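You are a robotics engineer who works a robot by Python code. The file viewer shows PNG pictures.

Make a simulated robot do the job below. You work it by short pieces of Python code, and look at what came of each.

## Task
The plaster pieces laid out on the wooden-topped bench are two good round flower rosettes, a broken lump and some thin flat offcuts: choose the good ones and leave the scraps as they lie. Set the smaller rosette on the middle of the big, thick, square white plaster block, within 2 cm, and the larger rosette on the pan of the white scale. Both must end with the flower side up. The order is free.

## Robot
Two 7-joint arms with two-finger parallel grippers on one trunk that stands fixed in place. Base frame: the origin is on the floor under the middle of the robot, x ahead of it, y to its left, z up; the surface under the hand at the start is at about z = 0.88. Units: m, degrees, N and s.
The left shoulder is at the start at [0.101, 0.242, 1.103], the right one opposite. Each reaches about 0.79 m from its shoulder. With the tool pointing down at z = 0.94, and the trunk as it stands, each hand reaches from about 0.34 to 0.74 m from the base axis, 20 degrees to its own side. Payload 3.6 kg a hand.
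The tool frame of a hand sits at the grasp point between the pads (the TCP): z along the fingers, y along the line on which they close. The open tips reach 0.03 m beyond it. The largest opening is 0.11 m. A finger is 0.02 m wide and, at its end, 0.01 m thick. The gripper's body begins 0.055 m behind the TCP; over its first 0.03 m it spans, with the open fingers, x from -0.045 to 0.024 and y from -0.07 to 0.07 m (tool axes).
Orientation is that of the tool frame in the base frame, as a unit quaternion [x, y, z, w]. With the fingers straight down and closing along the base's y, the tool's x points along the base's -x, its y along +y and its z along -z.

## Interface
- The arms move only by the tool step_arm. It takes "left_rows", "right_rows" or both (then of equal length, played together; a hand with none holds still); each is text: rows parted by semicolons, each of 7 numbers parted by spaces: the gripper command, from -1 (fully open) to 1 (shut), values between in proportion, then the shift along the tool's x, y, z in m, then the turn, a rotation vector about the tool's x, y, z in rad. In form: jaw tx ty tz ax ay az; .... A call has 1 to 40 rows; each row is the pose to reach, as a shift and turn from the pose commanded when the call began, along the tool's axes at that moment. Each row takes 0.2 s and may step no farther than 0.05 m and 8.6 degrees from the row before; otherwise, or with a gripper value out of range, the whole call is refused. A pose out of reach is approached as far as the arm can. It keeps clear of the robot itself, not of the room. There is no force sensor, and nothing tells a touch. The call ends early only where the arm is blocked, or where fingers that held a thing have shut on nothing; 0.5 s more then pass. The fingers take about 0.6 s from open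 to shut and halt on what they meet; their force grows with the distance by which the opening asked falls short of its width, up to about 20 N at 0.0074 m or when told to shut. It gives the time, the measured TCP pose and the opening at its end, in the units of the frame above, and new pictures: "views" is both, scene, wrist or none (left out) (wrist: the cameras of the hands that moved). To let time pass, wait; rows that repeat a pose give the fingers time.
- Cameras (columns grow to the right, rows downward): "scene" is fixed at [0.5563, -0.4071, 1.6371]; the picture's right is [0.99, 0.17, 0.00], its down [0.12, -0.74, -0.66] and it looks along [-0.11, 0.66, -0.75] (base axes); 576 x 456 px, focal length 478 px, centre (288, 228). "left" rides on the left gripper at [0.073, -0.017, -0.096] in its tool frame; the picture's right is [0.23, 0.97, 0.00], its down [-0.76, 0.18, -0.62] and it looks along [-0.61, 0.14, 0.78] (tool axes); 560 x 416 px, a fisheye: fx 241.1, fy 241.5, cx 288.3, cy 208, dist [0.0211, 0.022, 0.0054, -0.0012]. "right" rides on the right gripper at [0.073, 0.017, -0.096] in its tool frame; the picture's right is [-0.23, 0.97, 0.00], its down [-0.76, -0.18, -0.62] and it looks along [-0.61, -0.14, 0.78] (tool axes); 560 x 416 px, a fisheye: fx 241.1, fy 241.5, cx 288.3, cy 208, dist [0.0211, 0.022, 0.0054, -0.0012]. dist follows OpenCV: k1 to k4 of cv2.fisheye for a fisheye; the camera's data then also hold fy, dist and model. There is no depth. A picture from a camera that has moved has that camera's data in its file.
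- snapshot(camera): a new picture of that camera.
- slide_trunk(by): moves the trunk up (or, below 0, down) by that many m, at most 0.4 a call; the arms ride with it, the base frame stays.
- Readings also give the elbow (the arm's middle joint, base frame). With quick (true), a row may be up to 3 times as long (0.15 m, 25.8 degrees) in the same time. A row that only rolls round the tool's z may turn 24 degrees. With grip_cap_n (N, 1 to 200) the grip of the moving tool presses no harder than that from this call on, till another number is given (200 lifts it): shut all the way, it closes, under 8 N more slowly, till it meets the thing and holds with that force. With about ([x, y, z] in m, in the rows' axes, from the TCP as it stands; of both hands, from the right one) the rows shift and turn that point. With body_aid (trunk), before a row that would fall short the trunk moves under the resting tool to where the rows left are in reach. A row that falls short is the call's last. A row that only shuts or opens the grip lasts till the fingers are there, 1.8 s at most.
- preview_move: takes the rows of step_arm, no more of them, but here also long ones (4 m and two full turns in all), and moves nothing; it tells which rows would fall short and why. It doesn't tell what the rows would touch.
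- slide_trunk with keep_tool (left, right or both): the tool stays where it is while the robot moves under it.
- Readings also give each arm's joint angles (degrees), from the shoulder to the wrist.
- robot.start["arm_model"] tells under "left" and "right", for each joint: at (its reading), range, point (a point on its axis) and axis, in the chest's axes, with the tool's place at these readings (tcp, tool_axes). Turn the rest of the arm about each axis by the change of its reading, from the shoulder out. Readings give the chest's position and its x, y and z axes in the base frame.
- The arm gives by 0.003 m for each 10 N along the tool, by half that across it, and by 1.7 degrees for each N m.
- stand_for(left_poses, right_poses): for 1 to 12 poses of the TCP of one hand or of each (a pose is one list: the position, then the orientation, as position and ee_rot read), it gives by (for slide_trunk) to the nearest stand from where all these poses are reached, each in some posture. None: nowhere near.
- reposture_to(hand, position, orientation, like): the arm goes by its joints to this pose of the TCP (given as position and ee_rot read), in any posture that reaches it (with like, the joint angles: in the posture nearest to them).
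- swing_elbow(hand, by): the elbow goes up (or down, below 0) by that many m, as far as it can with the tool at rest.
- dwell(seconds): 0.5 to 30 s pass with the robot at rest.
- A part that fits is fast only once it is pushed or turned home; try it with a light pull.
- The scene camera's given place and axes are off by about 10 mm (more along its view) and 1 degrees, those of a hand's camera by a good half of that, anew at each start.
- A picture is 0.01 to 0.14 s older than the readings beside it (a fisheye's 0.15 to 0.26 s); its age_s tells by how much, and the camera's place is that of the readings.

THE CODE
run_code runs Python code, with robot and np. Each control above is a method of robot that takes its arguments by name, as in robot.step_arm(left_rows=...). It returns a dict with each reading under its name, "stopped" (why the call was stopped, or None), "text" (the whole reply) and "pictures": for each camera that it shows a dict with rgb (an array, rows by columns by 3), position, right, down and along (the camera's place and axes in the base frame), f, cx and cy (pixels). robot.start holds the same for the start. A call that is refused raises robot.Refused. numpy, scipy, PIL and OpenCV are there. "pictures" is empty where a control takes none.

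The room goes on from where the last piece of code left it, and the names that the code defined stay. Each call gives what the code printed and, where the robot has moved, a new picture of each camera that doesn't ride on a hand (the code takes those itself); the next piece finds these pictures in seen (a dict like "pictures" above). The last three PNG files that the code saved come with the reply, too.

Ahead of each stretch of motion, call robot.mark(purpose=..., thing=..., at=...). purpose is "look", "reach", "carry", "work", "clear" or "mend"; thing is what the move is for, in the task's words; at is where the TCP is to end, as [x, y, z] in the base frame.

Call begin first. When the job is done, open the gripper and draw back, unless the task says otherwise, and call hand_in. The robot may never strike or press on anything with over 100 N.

Request:
begin()

```text
The code runs in /workdir/runs/start0.
clock: 0.0
left_position: [0.4016, 0.3966, 1.1147]
left_ee_rot: [-0.001, 1.0, 0.0, -0.001]
left_opening: 0.1099
left_joint angles: [15.6, 131.3, 7.5, 109.7, 163.9, -102.2, 51.5]
left_elbow: [0.1228, 0.4734, 1.3105]
right_position: [0.4114, 0.0028, 1.0976]
right_ee_rot: [0.0, 1.0, -0.001, -0.001]
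right_opening: 0.1098
right_joint angles: [132.7, 13.0, -88.6, 98.8, -97.9, 114.2, -130.6]
right_elbow: [0.3702, -0.2814, 1.257]
trunk travel left (down, up): [-0.221, 0.542]
chest position: [0.0834, -0.0003, 1.1067]
chest axes: [[0.9736, 0.0, -0.2281], [0.0, 1.0, -0.0002], [0.2281, 0.0002, 0.9736]]
at 0 s; pictures: scene
```

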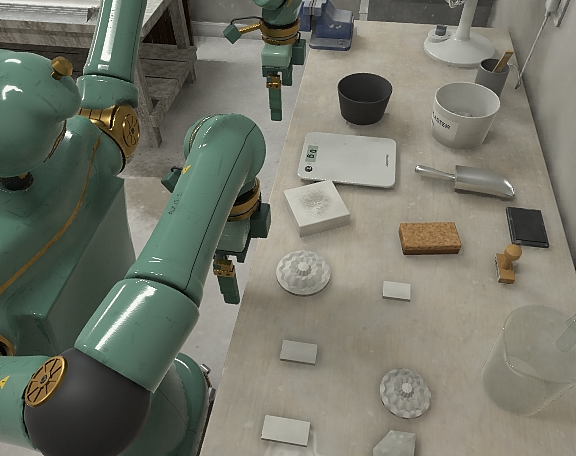

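```python
from PIL import Image
import cv2
print(robot.start.keys())
print(robot.start['arm_model'])
P={}
for c in ['scene','left','right']:
    r=robot.snapshot(camera=c); p=r['pictures'][c]; P[c]=p
    print({k:v for k,v in p.items() if k!='rgb'})
    im=Image.fromarray(p['rgb']); im=im.resize((im.width*2,im.height*2),Image.LANCZOS); im.save(c+'0.png')
print(r['text'])
```

```text
dict_keys(['stopped', 'text', 'clock', 'left_position', 'left_ee_rot', 'left_opening', 'left_joint angles', 'left_elbow', 'right_position', 'right_ee_rot', 'right_opening', 'right_joint angles', 'right_elbow', 'trunk travel left (down, up)', 'chest position', 'chest axes', 'pictures', 'arm_model'])
{'left': {'at': [15.58, 131.31, 7.47, 109.73, 163.86, -102.18, 51.46], 'range': [[-66.0, 170.0], [-23.0, 147.0], [-147.0, 147.0], [2.0, 144.0], [-164.0, 164.0], [-164.0, 164.0], [-172.0, 172.0]], 'point': [[0.0193, 0.1735, 0.0002], [0.0193, 0.2415, 0.0002], [0.0027, 0.3118, 0.0597], [-0.009, 0.4733, 0.2091], [0.0814, 0.4623, 0.2416], [0.2643, 0.3968, 0.2661], [0.2769, 0.3969, 0.2126]], 'axis': [[0.0, -1.0, -0.0002], [0.9631, 0.0, 0.2691], [0.1776, -0.751, -0.6359], [0.3256, 0.6547, -0.6822], [-0.9341, 0.3343, -0.1249], [-0.7732, -0.5405, 0.3316], [-0.2289, -0.0007, 0.9735]], 'slides': [False, False, False, False, False, False, False], 'tcp': [0.3078, 0.397, 0.0812], 'tool_axes': [[-0.9735, -0.001, -0.2289], [-0.0011, 1.0, 0.0005], [0.2289, 0.0007, -0.9735]]}, 'right': {'at': [132.72, 12.96, -88.6, 98.81, -97.92, 114.18, -130.64], 'range': [[-66.0, 170.0], [-23.0, 147.0], [-147.0, 147.0], [2.0, 144.0], [-164.0, 164.0], [-164.0, 164.0], [-172.0, 172.0]], 'point': [[0.0194, -0.1739, 0.0001], [0.0194, -0.2419, 0.0001], [0.0863, -0.2629, 0.062], [0.2469, -0.2835, 0.2115], [0.2716, -0.1937, 0.2375], [0.2788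, 0.0016, 0.2506], [0.2913, 0.0016, 0.197]], 'axis': [[0.0, -1.0, -0.0002], [0.6788, 0.0001, -0.7343], [0.7156, -0.2243, 0.6615], [-0.6826, -0.024, 0.7304], [0.0366, 0.9971, 0.067], [-0.5262, 0.5637, -0.6366], [0.2276, 0.0, -0.9738]], 'slides': [False, False, False, False, False, False, False], 'tcp': [0.322, 0.0016, 0.0656], 'tool_axes': [[-0.9738, -0.0005, -0.2276], [-0.0005, 1.0, -0.0001], [0.2276, 0.0, -0.9738]]}}
{'position': array([ 0.5563, -0.4071,  1.6371]), 'right': array([0.986 , 0.1666, 0.    ]), 'down': array([ 0.1245, -0.7368, -0.6646]), 'along': array([-0.1107,  0.6553, -0.7472]), 'f': 477.7, 'cx': 288.0, 'cy': 228.0, 'age_s': 0.062}
{'position': array([0.3287, 0.381 , 1.2116]), 'right': array([-0.227 ,  0.9739, -0.001 ]), 'down': array([0.7614, 0.1782, 0.6233]), 'along': array([ 0.6072,  0.1408, -0.782 ]), 'f': 241.1, 'cx': 288.3, 'cy': 208.0, 'fy': 241.5, 'dist': array([ 0.0211,  0.022 ,  0.0054, -0.0012]), 'model': 'fisheye', 'age_s': 0.177}
{'position': array([0.3396, 0.02  , 1.193 ]), 'right': array([ 0.2265,  0.9741, -0.0012]), 'down': array([ 0.7631, -0.1767,  0.6216]), 'along': array([ 0.6053, -0.1418, -0.7833]), 'f': 241.1, 'cx': 288.3, 'cy': 208.0, 'fy': 241.5, 'dist': array([ 0.0211,  0.022 ,  0.0054, -0.0012]), 'model': 'fisheye', 'age_s': 0.238}
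taken
at 0 s; pictures: scene0.png, left0.png, right0.png
```

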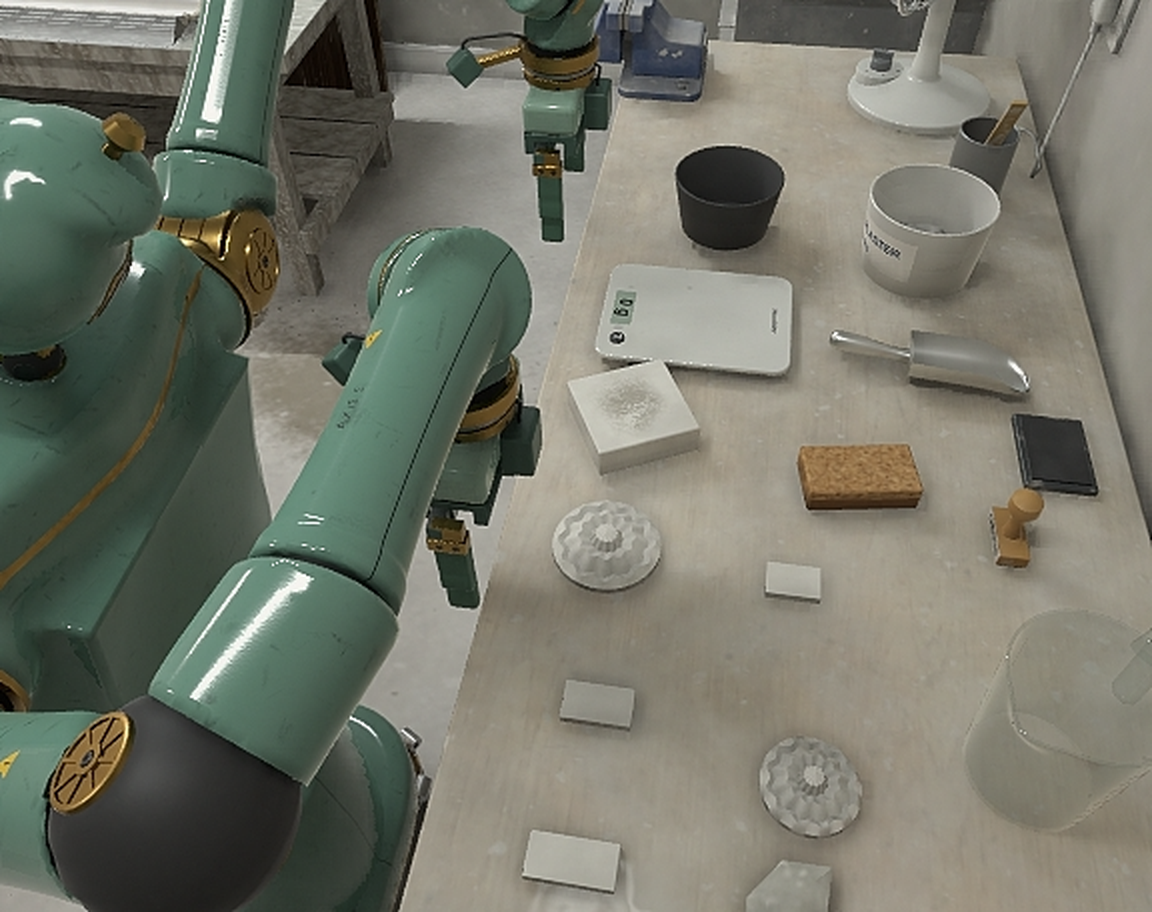

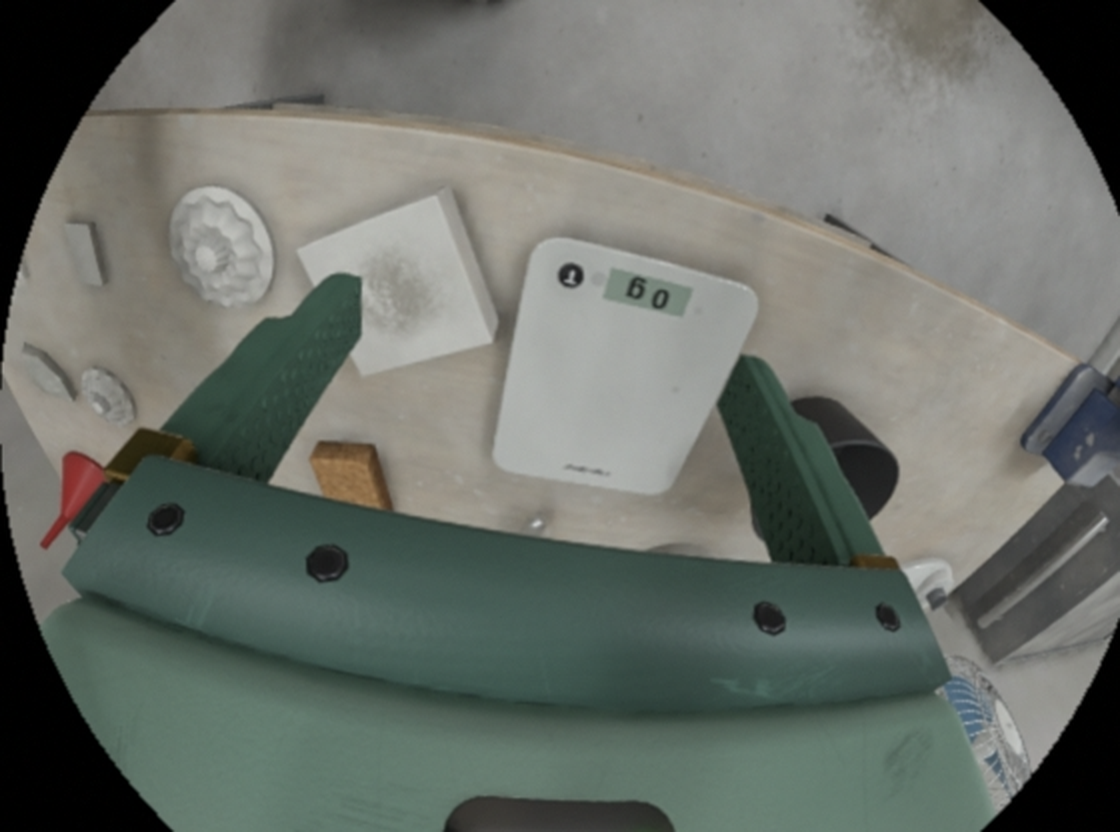

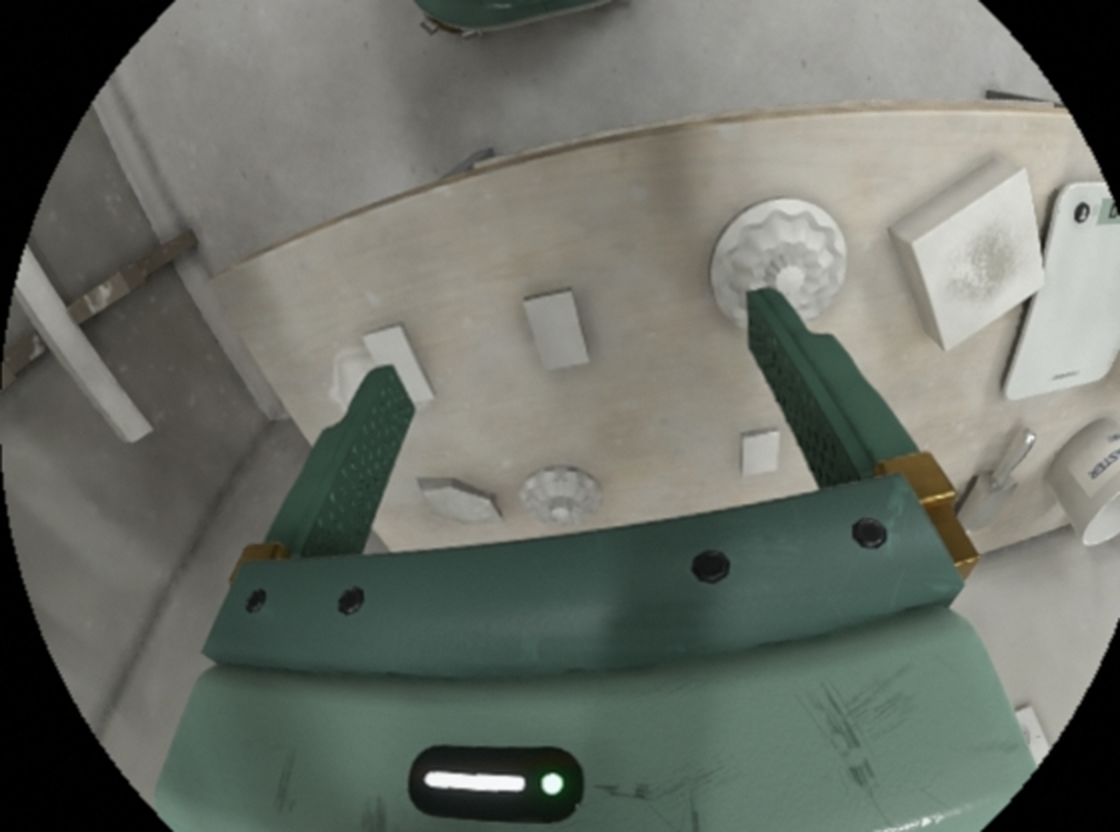

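```python
def ray(p,u,v):
    if p.get('model')=='fisheye':
        K=np.array([[p['f'],0,p['cx']],[0,p['fy'],p['cy']],[0,0,1.]])
        xd=(u-p['cx'])/p['f']; yd=(v-p['cy'])/p['fy']; td=np.hypot(xd,yd); t=td; k=p['dist']
        for _ in range(20):
            t-= (t*(1+k[0]*t**2+k[1]*t**4+k[2]*t**6+k[3]*t**8)-td)/(1+3*k[0]*t**2+5*k[1]*t**4+7*k[2]*t**6+9*k[3]*t**8)
        s=np.sin(t)/max(td,1e-9); c=np.array([xd*s,yd*s,np.cos(t)])
    else:
        c=np.array([(u-p['cx'])/p['f'],(v-p['cy'])/p['f'],1.])
    d=c[0]*np.array(p['right'])+c[1]*np.array(p['down'])+c[2]*np.array(p['along'])
    return np.array(p['position']),d/np.linalg.norm(d)
def hit(p,u,v,z):
    o,d=ray(p,u,v); return o+d*(z-o[2])/d[2]
def proj(p,X):
    X=np.atleast_2d(X)-p['position']; x=X@p['right']; y=X@p['down']; z=X@p['along']
    if p.get('model')=='fisheye':
        r=np.hypot(x,y); t=np.arctan2(r,z); k=p['dist']; td=t*(1+k[0]*t**2+k[1]*t**4+k[2]*t**6+k[3]*t**8)
        return np.c_[p['cx']+p['f']*td*x/r,p['cy']+p['fy']*td*y/r]
    return np.c_[p['cx']+p['f']*x/z,p['cy']+p['f']*y/z]
def tri(obs):
    A=np.zeros((3,3)); b=np.zeros(3); R=[ray(*o) for o in obs]
    for o,d in R:
        M=np.eye(3)-np.outer(d,d); A+=M; b+=M@o
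    X=np.linalg.solve(A,b)
    return X,[np.linalg.norm(np.cross(X-o,d)) for o,d in R]
from PIL import ImageDraw
def crop(p,u0,v0,w,h,s,name=None,gain=True,pts=None):
    a=p['rgb'][v0:v0+h,u0:u0+w].astype(float)
    if gain:
        lo,hi=np.percentile(a,0.5),np.percentile(a,99.8); a=np.clip((a-lo)/(hi-lo),0,1)*255
    im=Image.fromarray(a.astype(np.uint8)); im=im.resize((im.width*s,im.height*s),Image.BICUBIC)
    d=ImageDraw.Draw(im)
    for u in range((u0//10+1)*10,u0+w,10):
        d.line([((u-u0+.5)*s,0),((u-u0+.5)*s,8)],fill='red'); d.text(((u-u0+.5)*s-8,9),str(u),fill='red')
    for v in range((v0//10+1)*10,v0+h,10):
        d.line([(0,(v-v0+.5)*s),(8,(v-v0+.5)*s)],fill='red'); d.text((10,(v-v0+.5)*s-5),str(v),fill='red')
    if pts is not None:
        for (u,v) in pts:
            x=(u-u0+.5)*s;y=(v-v0+.5)*s; d.ellipse([x-1.5,y-1.5,x+1.5,y+1.5],fill='blue')
    if name: im.save(name)
    return im
def side(ims,name):
    W=sum(i.width for i in ims); H=max(i.height for i in ims); o=Image.new('RGB',(W,H)); x=0
    for i in ims: o.paste(i,(x,0)); x+=i.width
    o.save(name)
side([crop(P['scene'],265,235,80,75,8),crop(P['scene'],365,355,80,100,8)],'a.png')
side([crop(P['right'],345,85,90,90,7),crop(P['right'],200,215,110,60,7)],'b.png')
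side([crop(P['scene'],275,120,135,125,5),crop(P['left'],70,80,190,125,4)],'c.png')
```

```text
at 0 s; pictures: a.png, b.png, c.png
```

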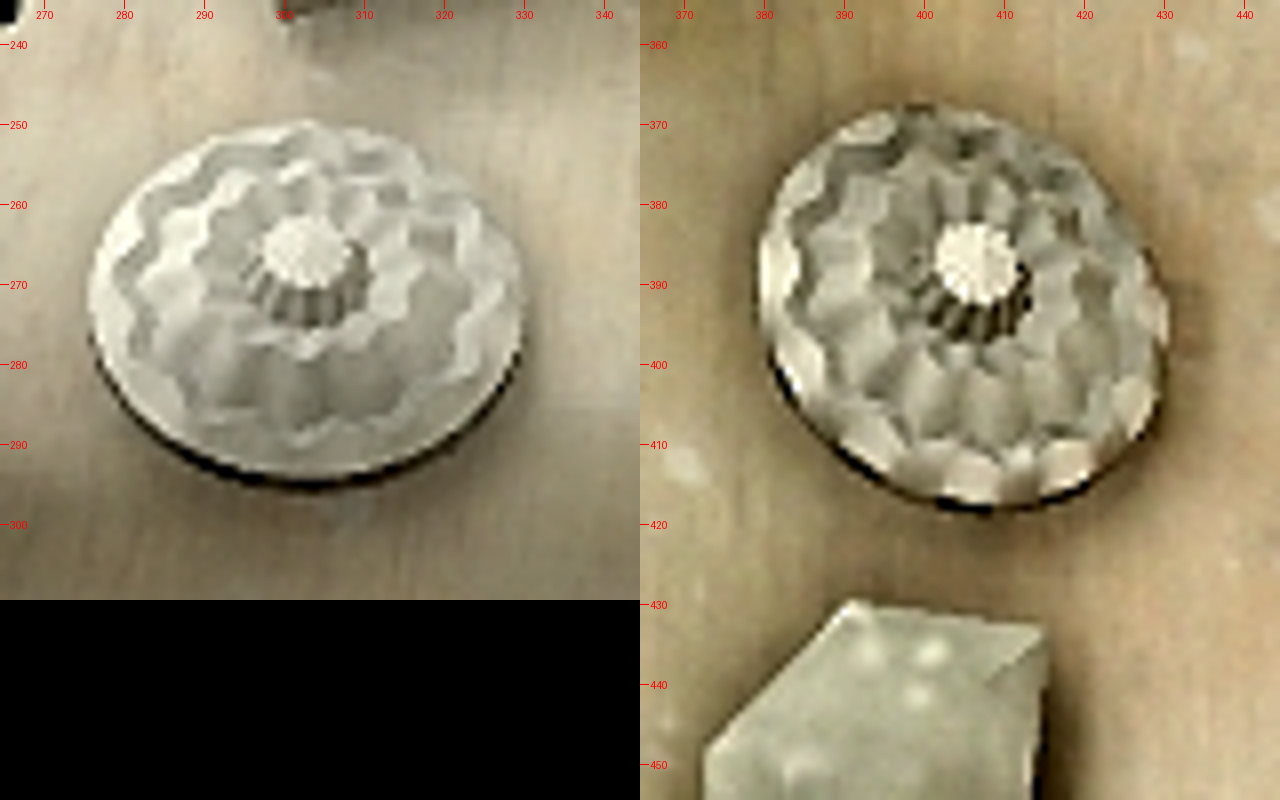

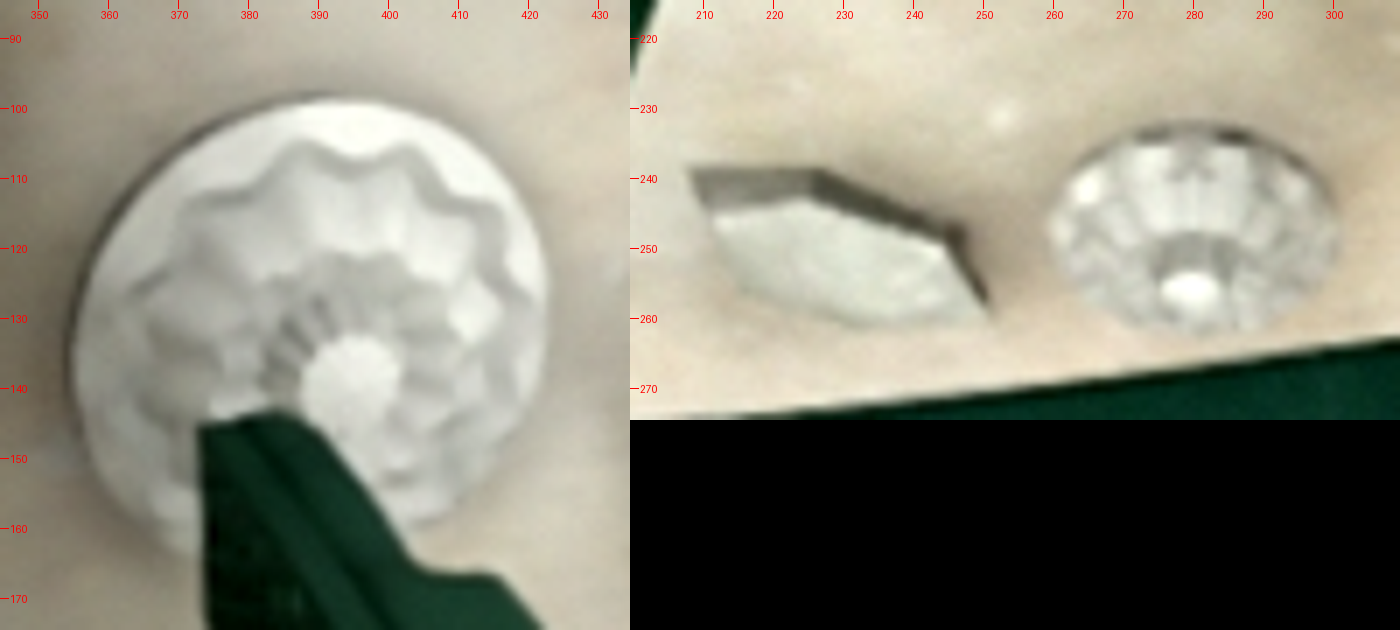

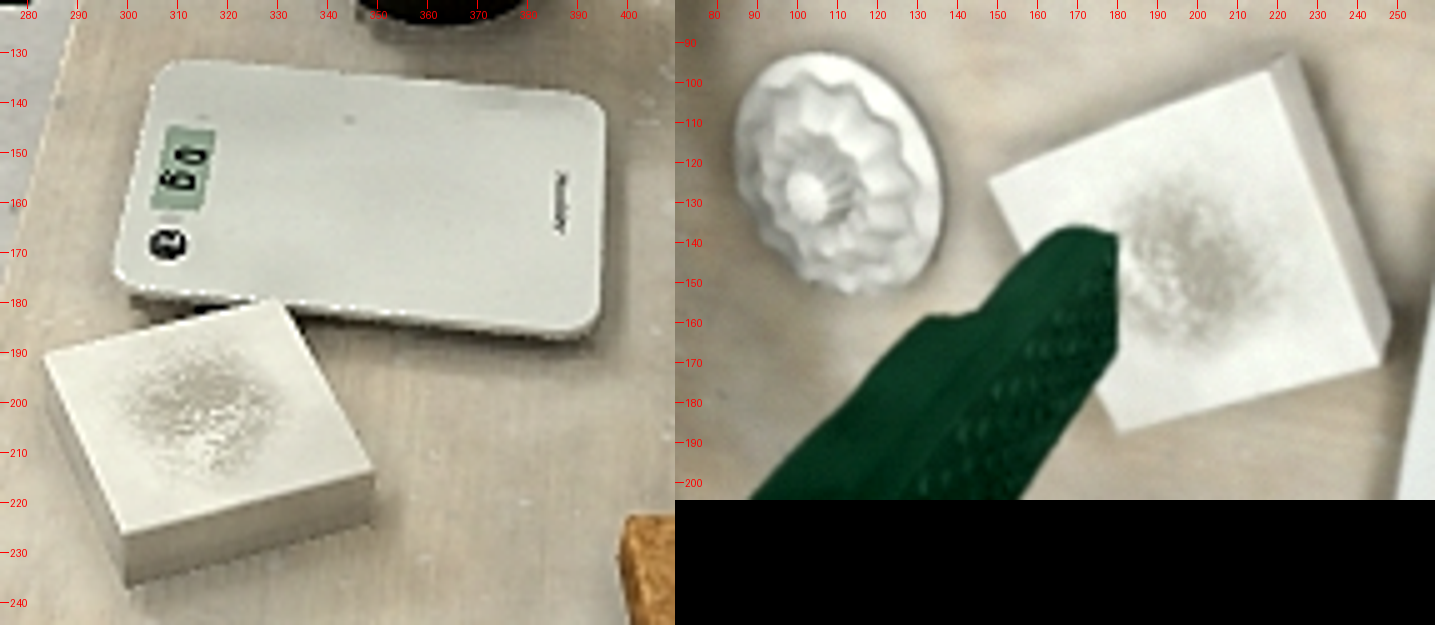

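```python
side([crop(P['right'],435,70,125,140,6),crop(P['left'],235,110,155,145,5)],'a.png')
side([crop(P['right'],170,135,135,75,6),crop(P['right'],360,205,40,40,8),crop(P['left'],0,100,80,120,6)],'b.png')
side([crop(P['scene'],250,330,80,125,7),crop(P['scene'],372,270,50,40,8)],'c.png')
```

```text
at 0 s; pictures: a.png, b.png, c.png
```

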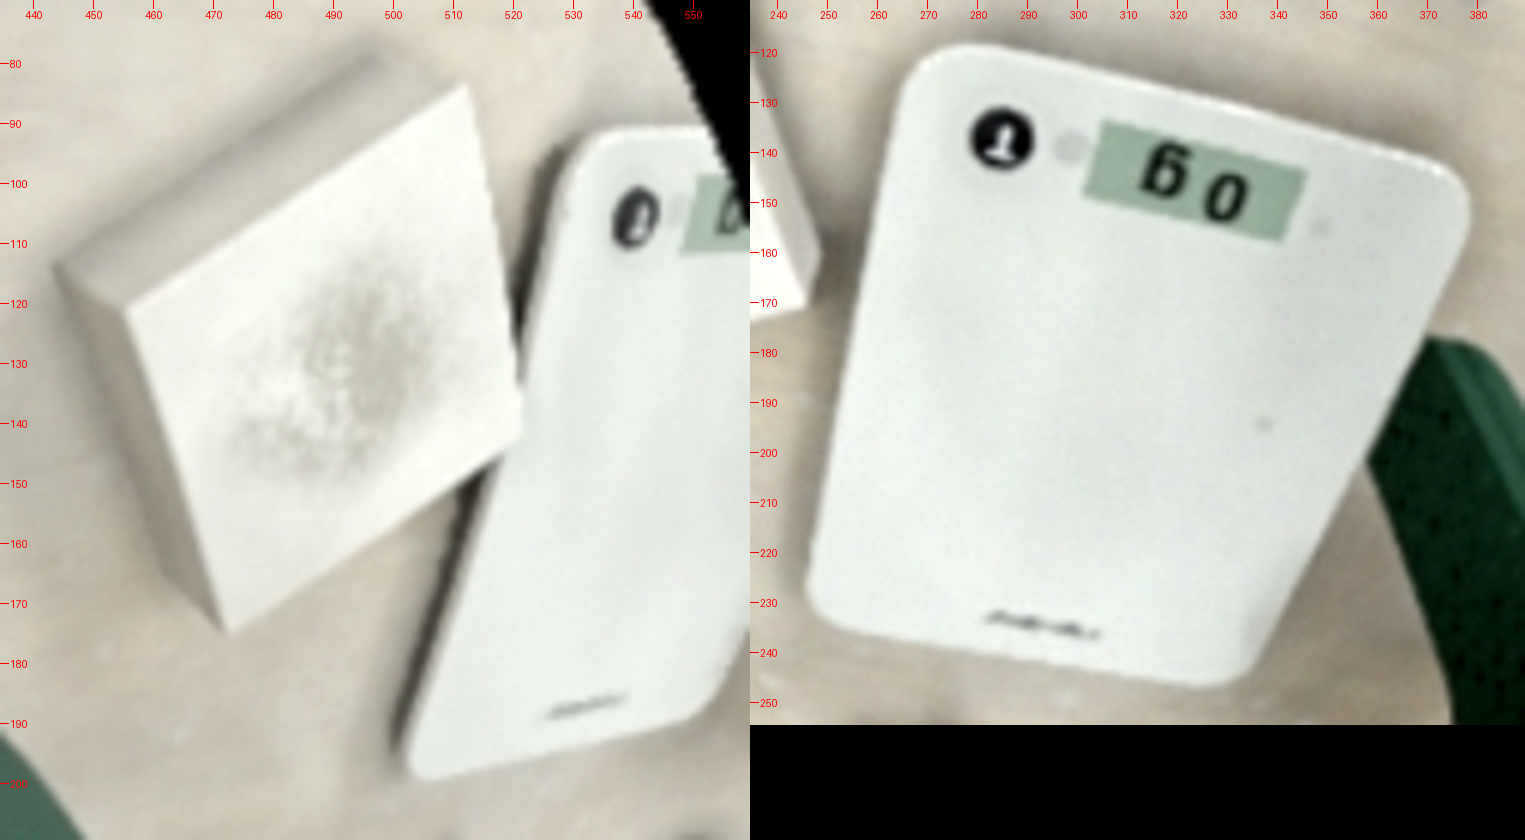

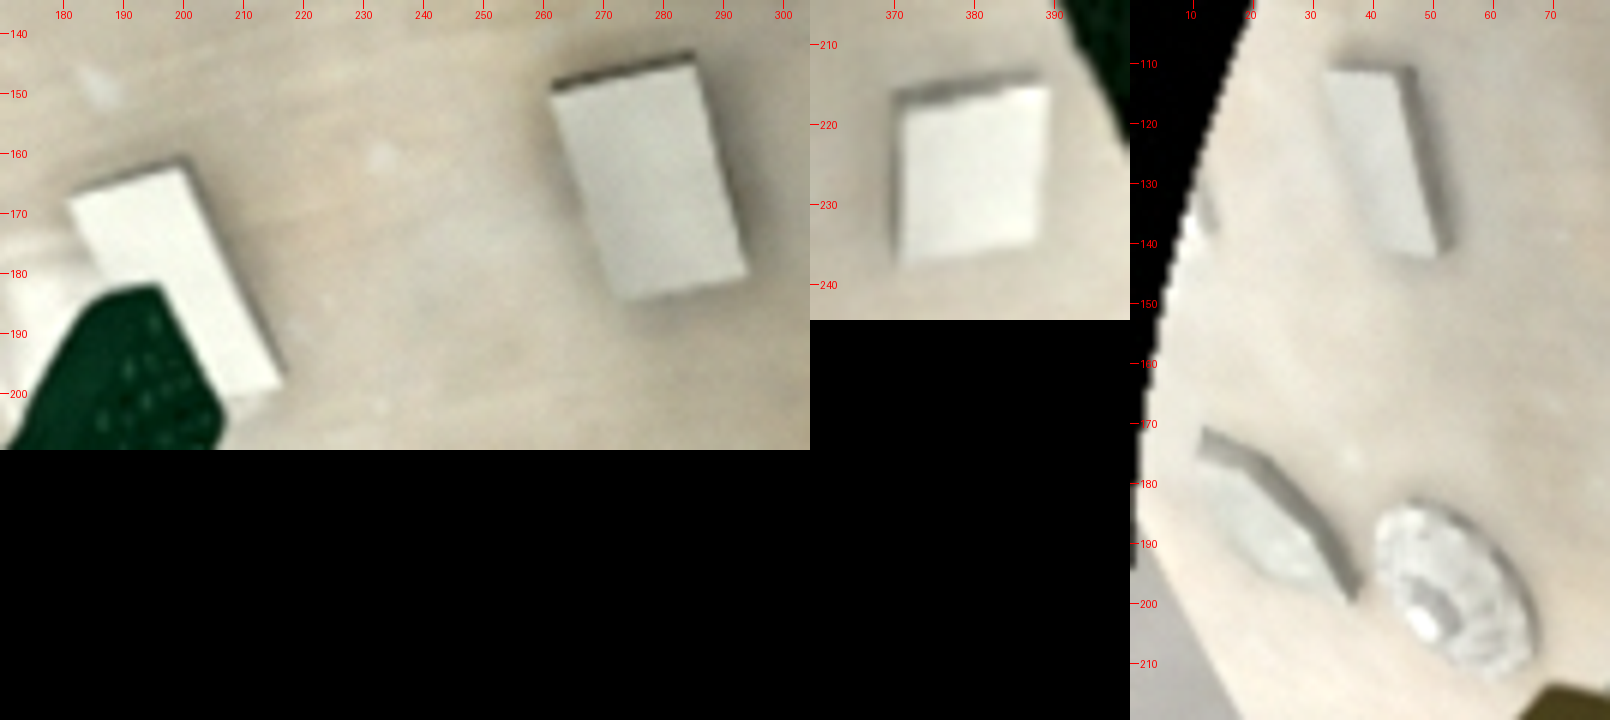

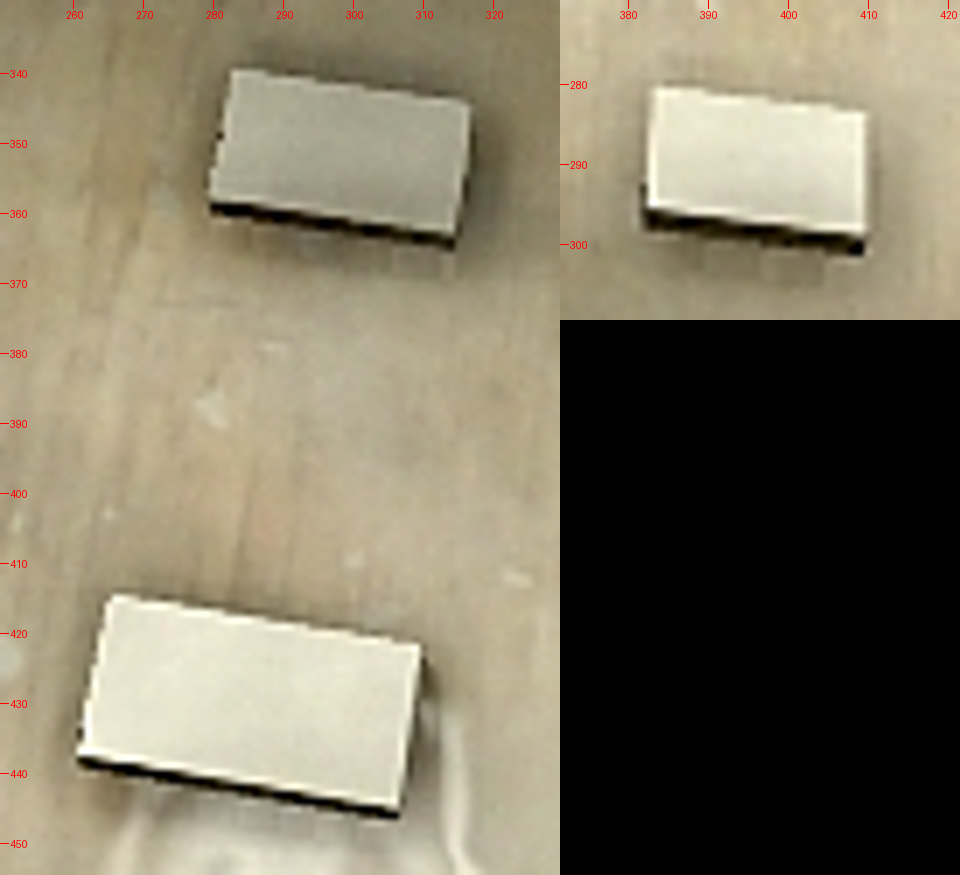

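```python
from scipy.optimize import least_squares
from scipy.spatial.transform import Rotation as Rot
np.set_printoptions(precision=4,suppress=True)
S=robot.start
V={'s':(P['scene'],'scene',np.eye(3)),'l':(P['left'],'left',Rot.from_quat(S['left_ee_rot']).as_matrix()),'r':(P['right'],'right',Rot.from_quat(S['right_ee_rot']).as_matrix())}
F={
'A':dict(s=(283.2,190.5),l=(218,97),r=(512.3,83.3)),
'B':dict(s=(331,179.3),l=(245.7,170.7),r=(522,141)),
'C':dict(s=(349.2,213.6),l=(180,187.3),r=(472,175)),
'D':dict(s=(299,226.3),l=(148,124.7),r=(455.5,121)),
'Db':dict(s=(299.7,237),r=(443.3,113.5)),
'btn':dict(s=(308,168.4),l=(285,137.3),r=(540.3,105.7)),
'spot':dict(s=(344.2,143.3),l=(337.3,194.3)),
'logo':dict(s=(386.5,160),l=(293,234.6),r=(532.3,187)),
'bossL':dict(s=(302.8,266),r=(394.4,139.3),l=(102.5,128.6)),
'bossS':dict(s=(406.4,387.3),r=(278.8,255.8),l=(48,203.3)),
'o1a':dict(s=(282.5,339.3),r=(285.3,145.3),l=(43.7,111.5)),
'o1b':dict(s=(316.6,344),r=(294.3,180),l=(51,142.3)),
'o1c':dict(s=(314.4,362.8),r=(272.3,185)),
'o1d':dict(s=(279.3,358),r=(261.2,150.3)),
'o2a':dict(s=(265.3,414.3),r=(199.3,162.2)),
'o2b':dict(s=(309.5,421.7),r=(216.8,198.7)),
'o2d':dict(s=(260.5,437.3),r=(180.8,167.7)),
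'o3a':dict(s=(383.2,280.3),r=(389.2,215)),
'o3b':dict(s=(409.6,283.4),r=(388,234.3)),
'o3c':dict(s=(409.6,298.6),r=(371,237.4)),
'o3d':dict(s=(382.4,295.2),r=(371.2,218.4)),
't1':dict(s=(279.8,388),r=(233.2,160.7)),
't2':dict(s=(370,413),r=(252.4,231.2),l=(36.5,175.5)),
}
groups=[['A','B','C','D'],['btn','spot','logo'],['Db','t1','t2'],['o1a','o1b','o1c','o1d'],['o2a','o2b','o2d'],['o3a','o3b','o3c','o3d']]
for k,o in F.items(): 
    X,e=tri([(V[c][0],*uv) for c,uv in o.items()]); print(k,X,np.array(e))
CI={'scene':0,'left':1,'right':2}
def adj(p,Rt,d):
    q=dict(p); R=Rot.from_rotvec(Rt@d[3:]).as_matrix(); q['position']=p['position']+Rt@d[:3]
    for k in('right','down','along'): q[k]=R@p[k]
    return q
def BA(known=[]):
    names=list(F); X0=[tri([(V[c][0],*uv) for c,uv in F[k].items()])[0] for k in names]
    def res(x):
        D=x[:18].reshape(3,6); X=dict(zip(names,x[18:].reshape(-1,3))); r=[]
        W={c:adj(p,Rt,D[CI[n]]) for c,(p,n,Rt) in V.items()}
        for k in names:
            for c,uv in F[k].items(): r+=list((proj(W[c],X[k])[0]-uv)/0.6)
        for c,Xk,uv,s in known: r+=list((proj(W[c],Xk)[0]-uv)/s)
        for g in groups:
            z=np.array([X[k][2] for k in g]); r+=list((z-z.mean())/0.0004)
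        r+=list(D[0,:3]/0.007)+list(D[0,3:]/0.012)
        for i in(1,2): r+=list(D[i,:3]/0.004)+list(D[i,3:]/0.007)
        return np.array(r)
    s=least_squares(res,np.r_[np.zeros(18),np.ravel(X0)],loss='soft_l1',f_scale=2)
    D=s.x[:18].reshape(3,6); X=dict(zip(names,s.x[18:].reshape(-1,3)))
    sd=np.sqrt(np.diag(np.linalg.inv(s.jac.T@s.jac)))
    W={c:adj(p,Rt,D[CI[n]]) for c,(p,n,Rt) in V.items()}
    print('cost',s.cost);print(D)
    for i,k in enumerate(names): print(k,X[k],sd[18+3*i:21+3*i],{c:round(float(np.linalg.norm(proj(W[c],X[k])[0]-uv)),1) for c,uv in F[k].items()})
    return D,X,W
D,X,W=BA()
tips=[]
for h in('left','right'):
    for sy in(-1,1):
        for dx in(-.01,.01):
            for t in (0.055,0.065):
                tips.append(np.array(S[h+'_position'])+[dx,sy*t,-0.03])
tips=np.array(tips)
side([crop(P['scene'],200,240,60,75,10,pts=proj(W['s'],tips)),crop(P['scene'],250,60,50,75,10,pts=proj(W['s'],tips))],'a.png')
side([crop(P['right'],150,165,80,75,8,pts=proj(W['r'],tips)),crop(P['right'],355,130,80,75,8,pts=proj(W['r'],tips))],'b.png')
side([crop(P['left'],120,125,80,75,8,pts=proj(W['l'],tips)),crop(P['left'],345,160,80,75,8,pts=proj(W['l'],tips))],'c.png')
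```

```text
A [0.4133 0.3152 0.9223] [0.0117 0.0076 0.0045]
B [0.5101 0.3658 0.9201] [0.0136 0.0078 0.0066]
C [0.5579 0.2674 0.9225] [0.0133 0.0076 0.0068]
D [0.4621 0.2191 0.9231] [0.0116 0.0069 0.0052]
Db [0.4696 0.238  0.8682] [0.0065 0.0065]
btn [0.455  0.4089 0.9066] [0.0124 0.0075 0.0053]
spot [0.5303 0.511  0.9095] [0.0106 0.0106]
logo [0.6317 0.4664 0.904 ] [0.0143 0.0085 0.0075]
bossL [0.4817 0.1308 0.9136] [0.0124 0.0052 0.0078]
bossS [ 0.6738 -0.0766  0.9118] [0.0145 0.0097 0.0101]
o1a [ 0.4684 -0.0151  0.8985] [0.012  0.0044 0.0091]
o1b [ 0.5268 -0.0154  0.8982] [0.0126 0.0065 0.0086]
o1c [ 0.5345 -0.0453  0.8855] [0.0069 0.0069]
o1d [ 0.4745 -0.0457  0.8856] [0.0066 0.0066]
o2a [ 0.4691 -0.1418  0.8855] [0.0068 0.0068]
o2b [ 0.5392 -0.1419  0.8843] [0.0068 0.0068]
o2d [ 0.4691 -0.1762  0.8849] [0.0062 0.0062]
o3a [0.6447 0.1439 0.8806] [0.0083 0.0083]
o3b [0.6947 0.1441 0.8815] [0.0085 0.0085]
o3c [0.6941 0.1091 0.8817] [0.0087 0.0087]
o3d [0.6439 0.109  0.8816] [0.0083 0.0083]
t1 [ 0.4838 -0.0933  0.8774] [0.0065 0.0065]
t2 [ 0.6228 -0.1143  0.8875] [0.0136 0.0083 0.0103]
cost 9.205288406159616
[[ 0.      0.0002 -0.007  -0.0069  0.0198 -0.0022]
 [-0.0032  0.0027  0.0021 -0.0057  0.0015 -0.004 ]
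 [ 0.0032 -0.0028 -0.0047  0.0027 -0.0067 -0.0002]]
A [0.4103 0.3161 0.9177] [0.0034 0.0037 0.0046] {'s': 0.3, 'l': 0.3, 'r': 0.2}
B [0.5064 0.3655 0.9177] [0.0038 0.0041 0.0046] {'s': 0.7, 'l': 0.1, 'r': 0.6}
C [0.5556 0.2677 0.9179] [0.0039 0.0036 0.0046] {'s': 0.2, 'l': 0.3, 'r': 0.2}
D [0.46   0.2194 0.9177] [0.0034 0.0034 0.0046] {'s': 0.4, 'l': 0.3, 'r': 0.0}
Db [0.4607 0.2202 0.8837] [0.0035 0.0039 0.005 ] {'s': 0.1, 'r': 0.1}
btn [0.4518 0.4091 0.9032] [0.0036 0.0043 0.0051] {'s': 0.2, 'l': 0.0, 'r': 0.1}
spot [0.5247 0.5105 0.9032] [0.0042 0.0053 0.0051] {'s': 0.1, 'l': 0.1}
logo [0.6262 0.4638 0.9031] [0.0047 0.005  0.0051] {'s': 0.1, 'l': 0.0, 'r': 0.1}
bossL [0.48   0.13   0.9077] [0.0035 0.0033 0.0046] {'s': 0.0, 'r': 0.1, 'l': 0.1}
bossS [ 0.6721 -0.0789  0.9082] [0.0046 0.0038 0.005 ] {'s': 0.4, 'r': 0.6, 'l': 0.2}
o1a [ 0.4669 -0.0183  0.8926] [0.0035 0.0034 0.0048] {'s': 0.2, 'r': 0.5, 'l': 0.5}
o1b [ 0.5255 -0.0183  0.8926] [0.0038 0.0035 0.0048] {'s': 0.1, 'r': 0.1, 'l': 0.3}
o1c [ 0.5263 -0.0526  0.8926] [0.0038 0.0036 0.0048] {'s': 0.2, 'r': 0.2}
o1d [ 0.4672 -0.0528  0.8925] [0.0036 0.0035 0.0048] {'s': 0.2, 'r': 0.2}
o2a [ 0.462  -0.1479  0.8919] [0.0037 0.004  0.005 ] {'s': 0.3, 'r': 0.3}
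o2b [ 0.531  -0.1481  0.8919] [0.0039 0.004  0.005 ] {'s': 0.1, 'r': 0.1}
o2d [ 0.462  -0.1821  0.8919] [0.0037 0.0042 0.005 ] {'s': 0.1, 'r': 0.1}
o3a [0.6316 0.1307 0.8923] [0.0043 0.0036 0.005 ] {'s': 0.1, 'r': 0.2}
o3b [0.6804 0.1309 0.8923] [0.0046 0.0037 0.005 ] {'s': 0.1, 'r': 0.1}
o3c [0.6802 0.0971 0.8923] [0.0046 0.0036 0.005 ] {'s': 0.1, 'r': 0.1}
o3d [0.6314 0.0972 0.8923] [0.0043 0.0035 0.0049] {'s': 0.1, 'r': 0.1}
t1 [ 0.4764 -0.0999  0.8837] [0.0037 0.0038 0.005 ] {'s': 0.2, 'r': 0.2}
t2 [ 0.6212 -0.1173  0.8837] [0.0043 0.004  0.005 ] {'s': 0.1, 'r': 0.1, 'l': 0.1}
at 0 s; pictures: a.png, b.png, c.png
```

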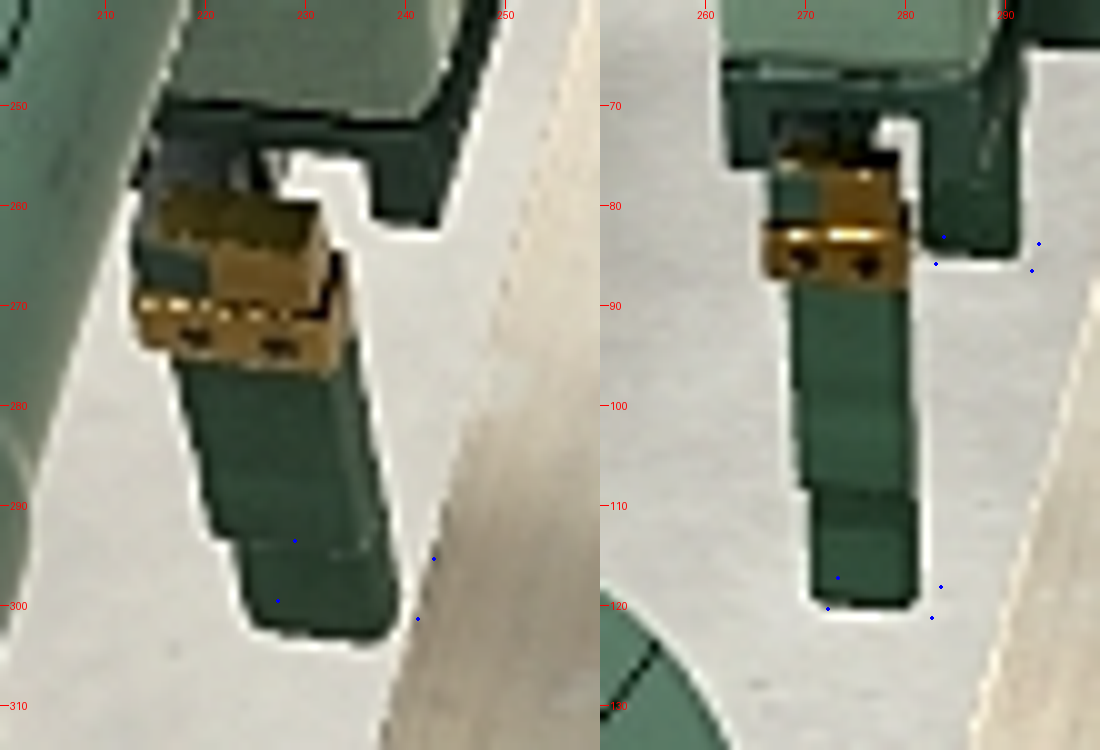

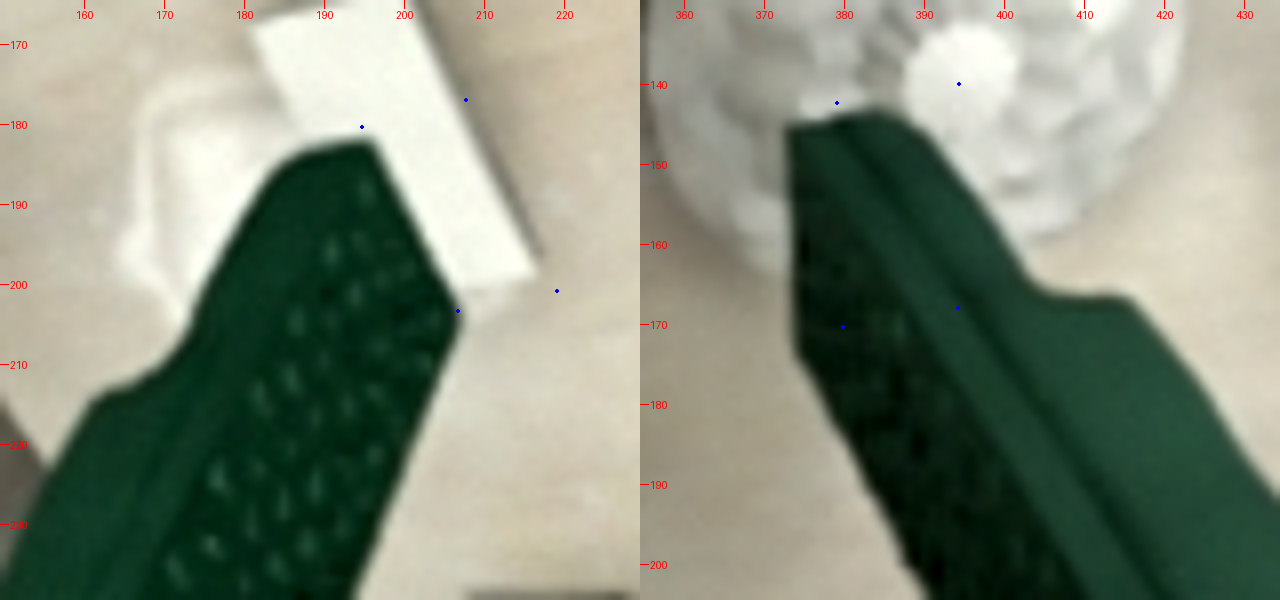

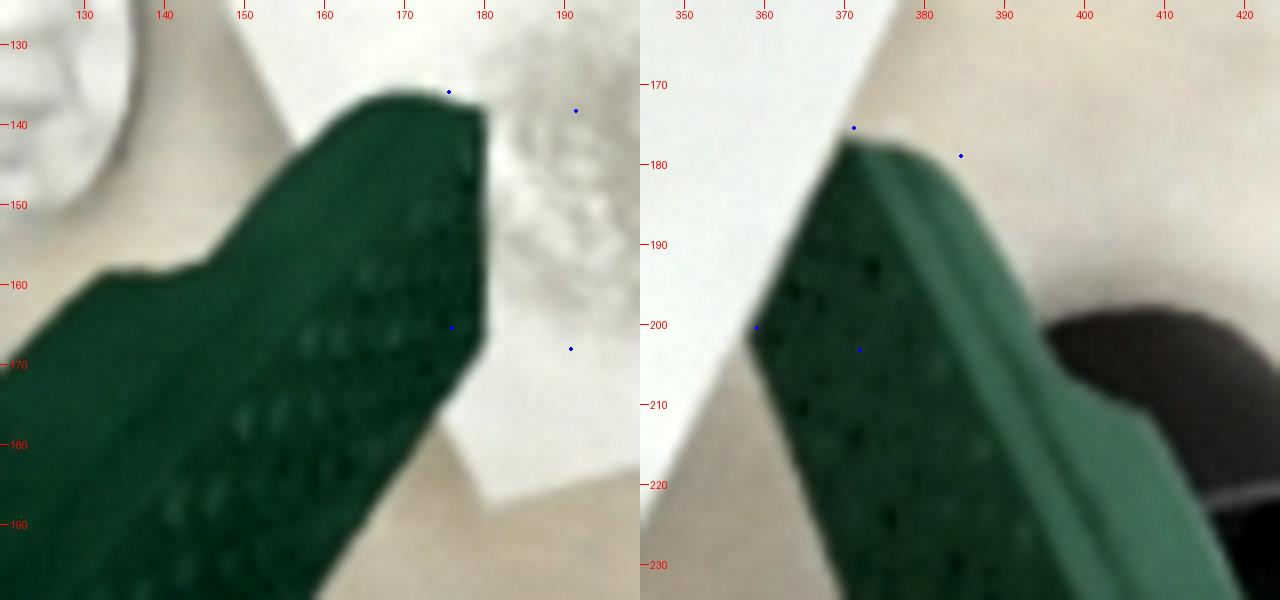

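```python
# known: (view, TCP pos, TCP rot, half-opening offset y (tool), sign x (tool), uv, sigma)
TR=(np.array(S['right_position']),V['r'][2]); TL=(np.array(S['left_position']),V['l'][2])
KN=[('r',TR,-.055,1,(196,182),.8),('r',TR,-.055,-1,(207.2,204),.8),('r',TR,.055,1,(372.6,145.2),.8),('r',TR,.055,-1,(373.6,173),.8),
('l',TL,-.055,1,(180.2,138),.8),('l',TL,-.055,-1,(180.2,167.5),.8),('l',TL,.055,1,(369.3,177),.8),('l',TL,.055,-1,(357.7,202),.8),
('s',TR,-.065,1,(224.3,302.3),1.5),('s',TR,-.065,-1,(238.7,303.8),1.5),('s',TL,-.065,1,(270.5,120),1.5),('s',TL,-.065,-1,(281,120.3),1.5),('s',TL,.055,1,(281.5,85),.8),('s',TL,.055,-1,(291.3,85.4),.8)]
def BA(verbose=True):
    names=list(F); X0=[tri([(V[c][0],*uv) for c,uv in F[k].items()])[0] for k in names]
    def res(x):
        D=x[:18].reshape(3,6); X=dict(zip(names,x[20:].reshape(-1,3))); r=[]; L,w=x[18:20]
        W={c:adj(p,Rt,D[CI[n]]) for c,(p,n,Rt) in V.items()}
        for k in names:
            for c,uv in F[k].items(): r+=list((proj(W[c],X[k])[0]-uv)/0.6)
        for c,(tp,tr),y,sx,uv,s in KN: r+=list((proj(W[c],tp+tr@[sx*w,y,L])[0]-uv)/s)
        for g in groups:
            z=np.array([X[k][2] for k in g]); r+=list((z-z.mean())/0.0004)
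        r+=list(D[0,:3]/0.007)+list(D[0,3:]/0.012)+[(L-.03)/.003,(w-.01)/.001]
        for i in(1,2): r+=list(D[i,:3]/0.004)+list(D[i,3:]/0.007)
        return np.array(r)
    s=least_squares(res,np.r_[np.zeros(18),.03,.01,np.ravel(X0)],loss='soft_l1',f_scale=2,x_scale='jac')
    D=s.x[:18].reshape(3,6); X=dict(zip(names,s.x[20:].reshape(-1,3)))
    sd=np.sqrt(np.diag(np.linalg.inv(s.jac.T@s.jac)))
    W={c:adj(p,Rt,D[CI[n]]) for c,(p,n,Rt) in V.items()}
    print('cost',s.cost,'L,w',s.x[18:20],sd[18:20]);print(D)
    if verbose:
      for i,k in enumerate(names): print(k,X[k],sd[20+3*i:23+3*i],{c:round(float(np.linalg.norm(proj(W[c],X[k])[0]-uv)),1) for c,uv in F[k].items()})
    return D,X,W
D,X,W=BA()
zt=X['t1'][2]
def circ(c,r,z,n=48):
    a=np.linspace(0,2*np.pi,n,endpoint=False); return np.c_[c[0]+r*np.cos(a),c[1]+r*np.sin(a),np.full(n,z)]
for nm,pts in [('bossL',[(275.3,271),(330,273),(303,293.3),(303,249.6),(285,287),(320,288)]),('bossS',[(379.2,388),(430.5,395),(408,417.3),(399,367.3),(390,410),(425,410)])]:
    for dz in(.003,.005,.007):
        Q=np.array([hit(W['s'],*uv,zt+dz) for uv in pts]); print(nm,dz,np.linalg.norm(Q[:,:2]-X[nm][:2],axis=1))
print([hit(W['l'],*uv,X['btn'][2]) for uv in [(266,116),(382,144),(331,249),(244,234),(305,133),(346,143.5),(341,158),(301,148)]])
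```

```text
cost 15.044200373695274 L,w [0.0267 0.0095] [0.0024 0.0002]
[[ 0.0022  0.009  -0.0086 -0.0095  0.0196 -0.0013]
 [-0.0059  0.0072  0.0055 -0.0043  0.0014 -0.005 ]
 [ 0.0011  0.003  -0.0019  0.0026 -0.0084 -0.0011]]
A [0.4124 0.3207 0.9163] [0.0009 0.0008 0.0027] {'s': 0.2, 'l': 0.2, 'r': 0.1}
B [0.508  0.37   0.9163] [0.0012 0.0009 0.0028] {'s': 0.7, 'l': 0.1, 'r': 0.6}
C [0.5571 0.2728 0.9165] [0.0013 0.001  0.0028] {'s': 0.2, 'l': 0.3, 'r': 0.2}
D [0.462  0.2246 0.9163] [0.001  0.0008 0.0027] {'s': 0.4, 'l': 0.3, 'r': 0.1}
Db [0.4627 0.2253 0.8824] [0.0013 0.0016 0.0032] {'s': 0.1, 'r': 0.1}
btn [0.4536 0.4132 0.9019] [0.0011 0.001  0.0031] {'s': 0.2, 'l': 0.0, 'r': 0.1}
spot [0.526  0.514  0.9019] [0.0016 0.0016 0.0031] {'s': 0.2, 'l': 0.2}
logo [0.6272 0.4678 0.9019] [0.0019 0.0015 0.0031] {'s': 0.2, 'l': 0.2, 'r': 0.1}
bossL [0.482  0.1356 0.9062] [0.0011 0.0009 0.0029] {'s': 0.1, 'r': 0.1, 'l': 0.1}
bossS [ 0.6738 -0.0723  0.9068] [0.0022 0.0013 0.0033] {'s': 0.5, 'r': 0.7, 'l': 0.2}
o1a [ 0.469  -0.0121  0.8913] [0.0013 0.001  0.003 ] {'s': 0.2, 'r': 0.4, 'l': 0.3}
o1b [ 0.5275 -0.0121  0.8913] [0.0015 0.001  0.003 ] {'s': 0.2, 'r': 0.1, 'l': 0.3}
o1c [ 0.5282 -0.0463  0.8913] [0.0015 0.0011 0.003 ] {'s': 0.2, 'r': 0.2}
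o1d [ 0.4693 -0.0465  0.8912] [0.0013 0.0011 0.003 ] {'s': 0.2, 'r': 0.2}
o2a [ 0.4642 -0.1413  0.8904] [0.0014 0.0015 0.0031] {'s': 0.2, 'r': 0.2}
o2b [ 0.5331 -0.1414  0.8904] [0.0016 0.0015 0.0031] {'s': 0.1, 'r': 0.1}
o2d [ 0.4642 -0.1754  0.8904] [0.0014 0.0016 0.0031] {'s': 0.2, 'r': 0.2}
o3a [0.6331 0.1365 0.891 ] [0.0019 0.0013 0.0032] {'s': 0.2, 'r': 0.2}
o3b [0.6819 0.1367 0.891 ] [0.0022 0.0013 0.0032] {'s': 0.1, 'r': 0.1}
o3c [0.6817 0.1031 0.891 ] [0.0022 0.0013 0.0032] {'s': 0.1, 'r': 0.1}
o3d [0.633  0.1031 0.891 ] [0.0019 0.0012 0.0032] {'s': 0.1, 'r': 0.1}
t1 [ 0.4786 -0.0935  0.8824] [0.0014 0.0013 0.0032] {'s': 0.2, 'r': 0.2}
t2 [ 0.6231 -0.1107  0.8824] [0.002  0.0014 0.0032] {'s': 0.1, 'r': 0.2, 'l': 0.1}
bossL 0.003 [0.0529 0.0519 0.0471 0.0563 0.047  0.0475]
bossL 0.005 [0.0527 0.0518 0.0484 0.0547 0.048  0.0485]
bossL 0.007 [0.0525 0.0517 0.0497 0.0531 0.0489 0.0495]
bossS 0.003 [0.0388 0.0414 0.0377 0.0433 0.0367 0.0389]
bossS 0.005 [0.0389 0.0409 0.0384 0.0424 0.0375 0.039 ]
bossS 0.007 [0.0391 0.0404 0.0391 0.0415 0.0383 0.0392]
[array([0.4298, 0.3826, 0.9019]), array([0.4272, 0.5476, 0.9019]), array([0.6484, 0.5479, 0.9019]), array([0.6459, 0.3821, 0.9019]), array([0.4413, 0.4376, 0.9019]), array([0.4415, 0.4965, 0.9019]), array([0.4646, 0.4973, 0.9019]), array([0.4639, 0.4381, 0.9019])]
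at 0 s; pictures: none, as the robot has not moved
```

```python
from scipy.spatial.transform import Slerp
R0=Rot.from_quat([0,1,0,0])
def Ryaw(d): return Rot.from_euler('z',d,degrees=True)*R0
CMD={h:(np.array(S[h+'_position']),Rot.from_quat(S[h+'_ee_rot'])) for h in('left','right')}
def jaw(w): return float(np.clip(1-2*w/0.11,-1,1))
def rows(h,poses):
    p0,r0=CMD[h]; out=[]
    for g,p,r in poses:
        out.append(' '.join('%.5f'%v for v in [g,*r0.inv().apply(np.array(p)-p0),*(r0.inv()*r).as_rotvec()]))
    return '; '.join(out)
blk=np.mean([X[k] for k in 'ABCD'],0); print(blk)
for yaw in(0,-30,-60,30):
    r=Ryaw(yaw)
    o=robot.preview_move(left_rows=rows('left',[(-1,[.482,.136,.97],r),(-1,[.482,.136,.91],r),(-1,[.482,.136,.99],r),(-1,[.55,.465,.99],r),(-1,[.55,.465,.93],r),(-1,[.5,.55,1.08],r)]))
    print('L',yaw,o['text'])
for yaw in(0,30,60):
    r=Ryaw(yaw)
    o=robot.preview_move(right_rows=rows('right',[(-1,[.674,-.072,.97],r),(-1,[.674,-.072,.91],r),(-1,[.674,-.072,.99],r),(-1,[.485,.297,.99],r),(-1,[.485,.297,.945],r)]))
    print('R',yaw,o['text'])
print(o.keys())
```

```text
[0.4849 0.297  0.9164]
L 0 every row is in reach
L -30 every row is in reach
L -60 every row is in reach
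L 30 every row is in reach
R 0 right hand would fall short: row 1, 2, 3, 4, 5 (row 1: joint 7 at its end (1 is at the shoulder); short by 0.033 m and 0.0 degrees; no clear posture reaches the last pose from here; with body_aid the robot looks for a place from which the rows are in reach)
R 30 right hand would fall short: row 1, 2, 3, 4, 5 (row 1: joint 7 at its end (1 is at the shoulder); short by 0.12 m and 13.0 degrees; no clear posture reaches the last pose from here; with body_aid the robot looks for a place from which the rows are in reach)
R 60 right hand would fall short: row 1, 2, 3, 4, 5 (row 1: joint 7 at its end (1 is at the shoulder); short by 0.17 m and 35.0 degrees; no clear posture reaches the last pose from here; with body_aid the robot looks for a place from which the rows are in reach)
dict_keys(['stopped', 'text', 'right hand would fall short', 'pictures'])
at 0 s; pictures: scene
```

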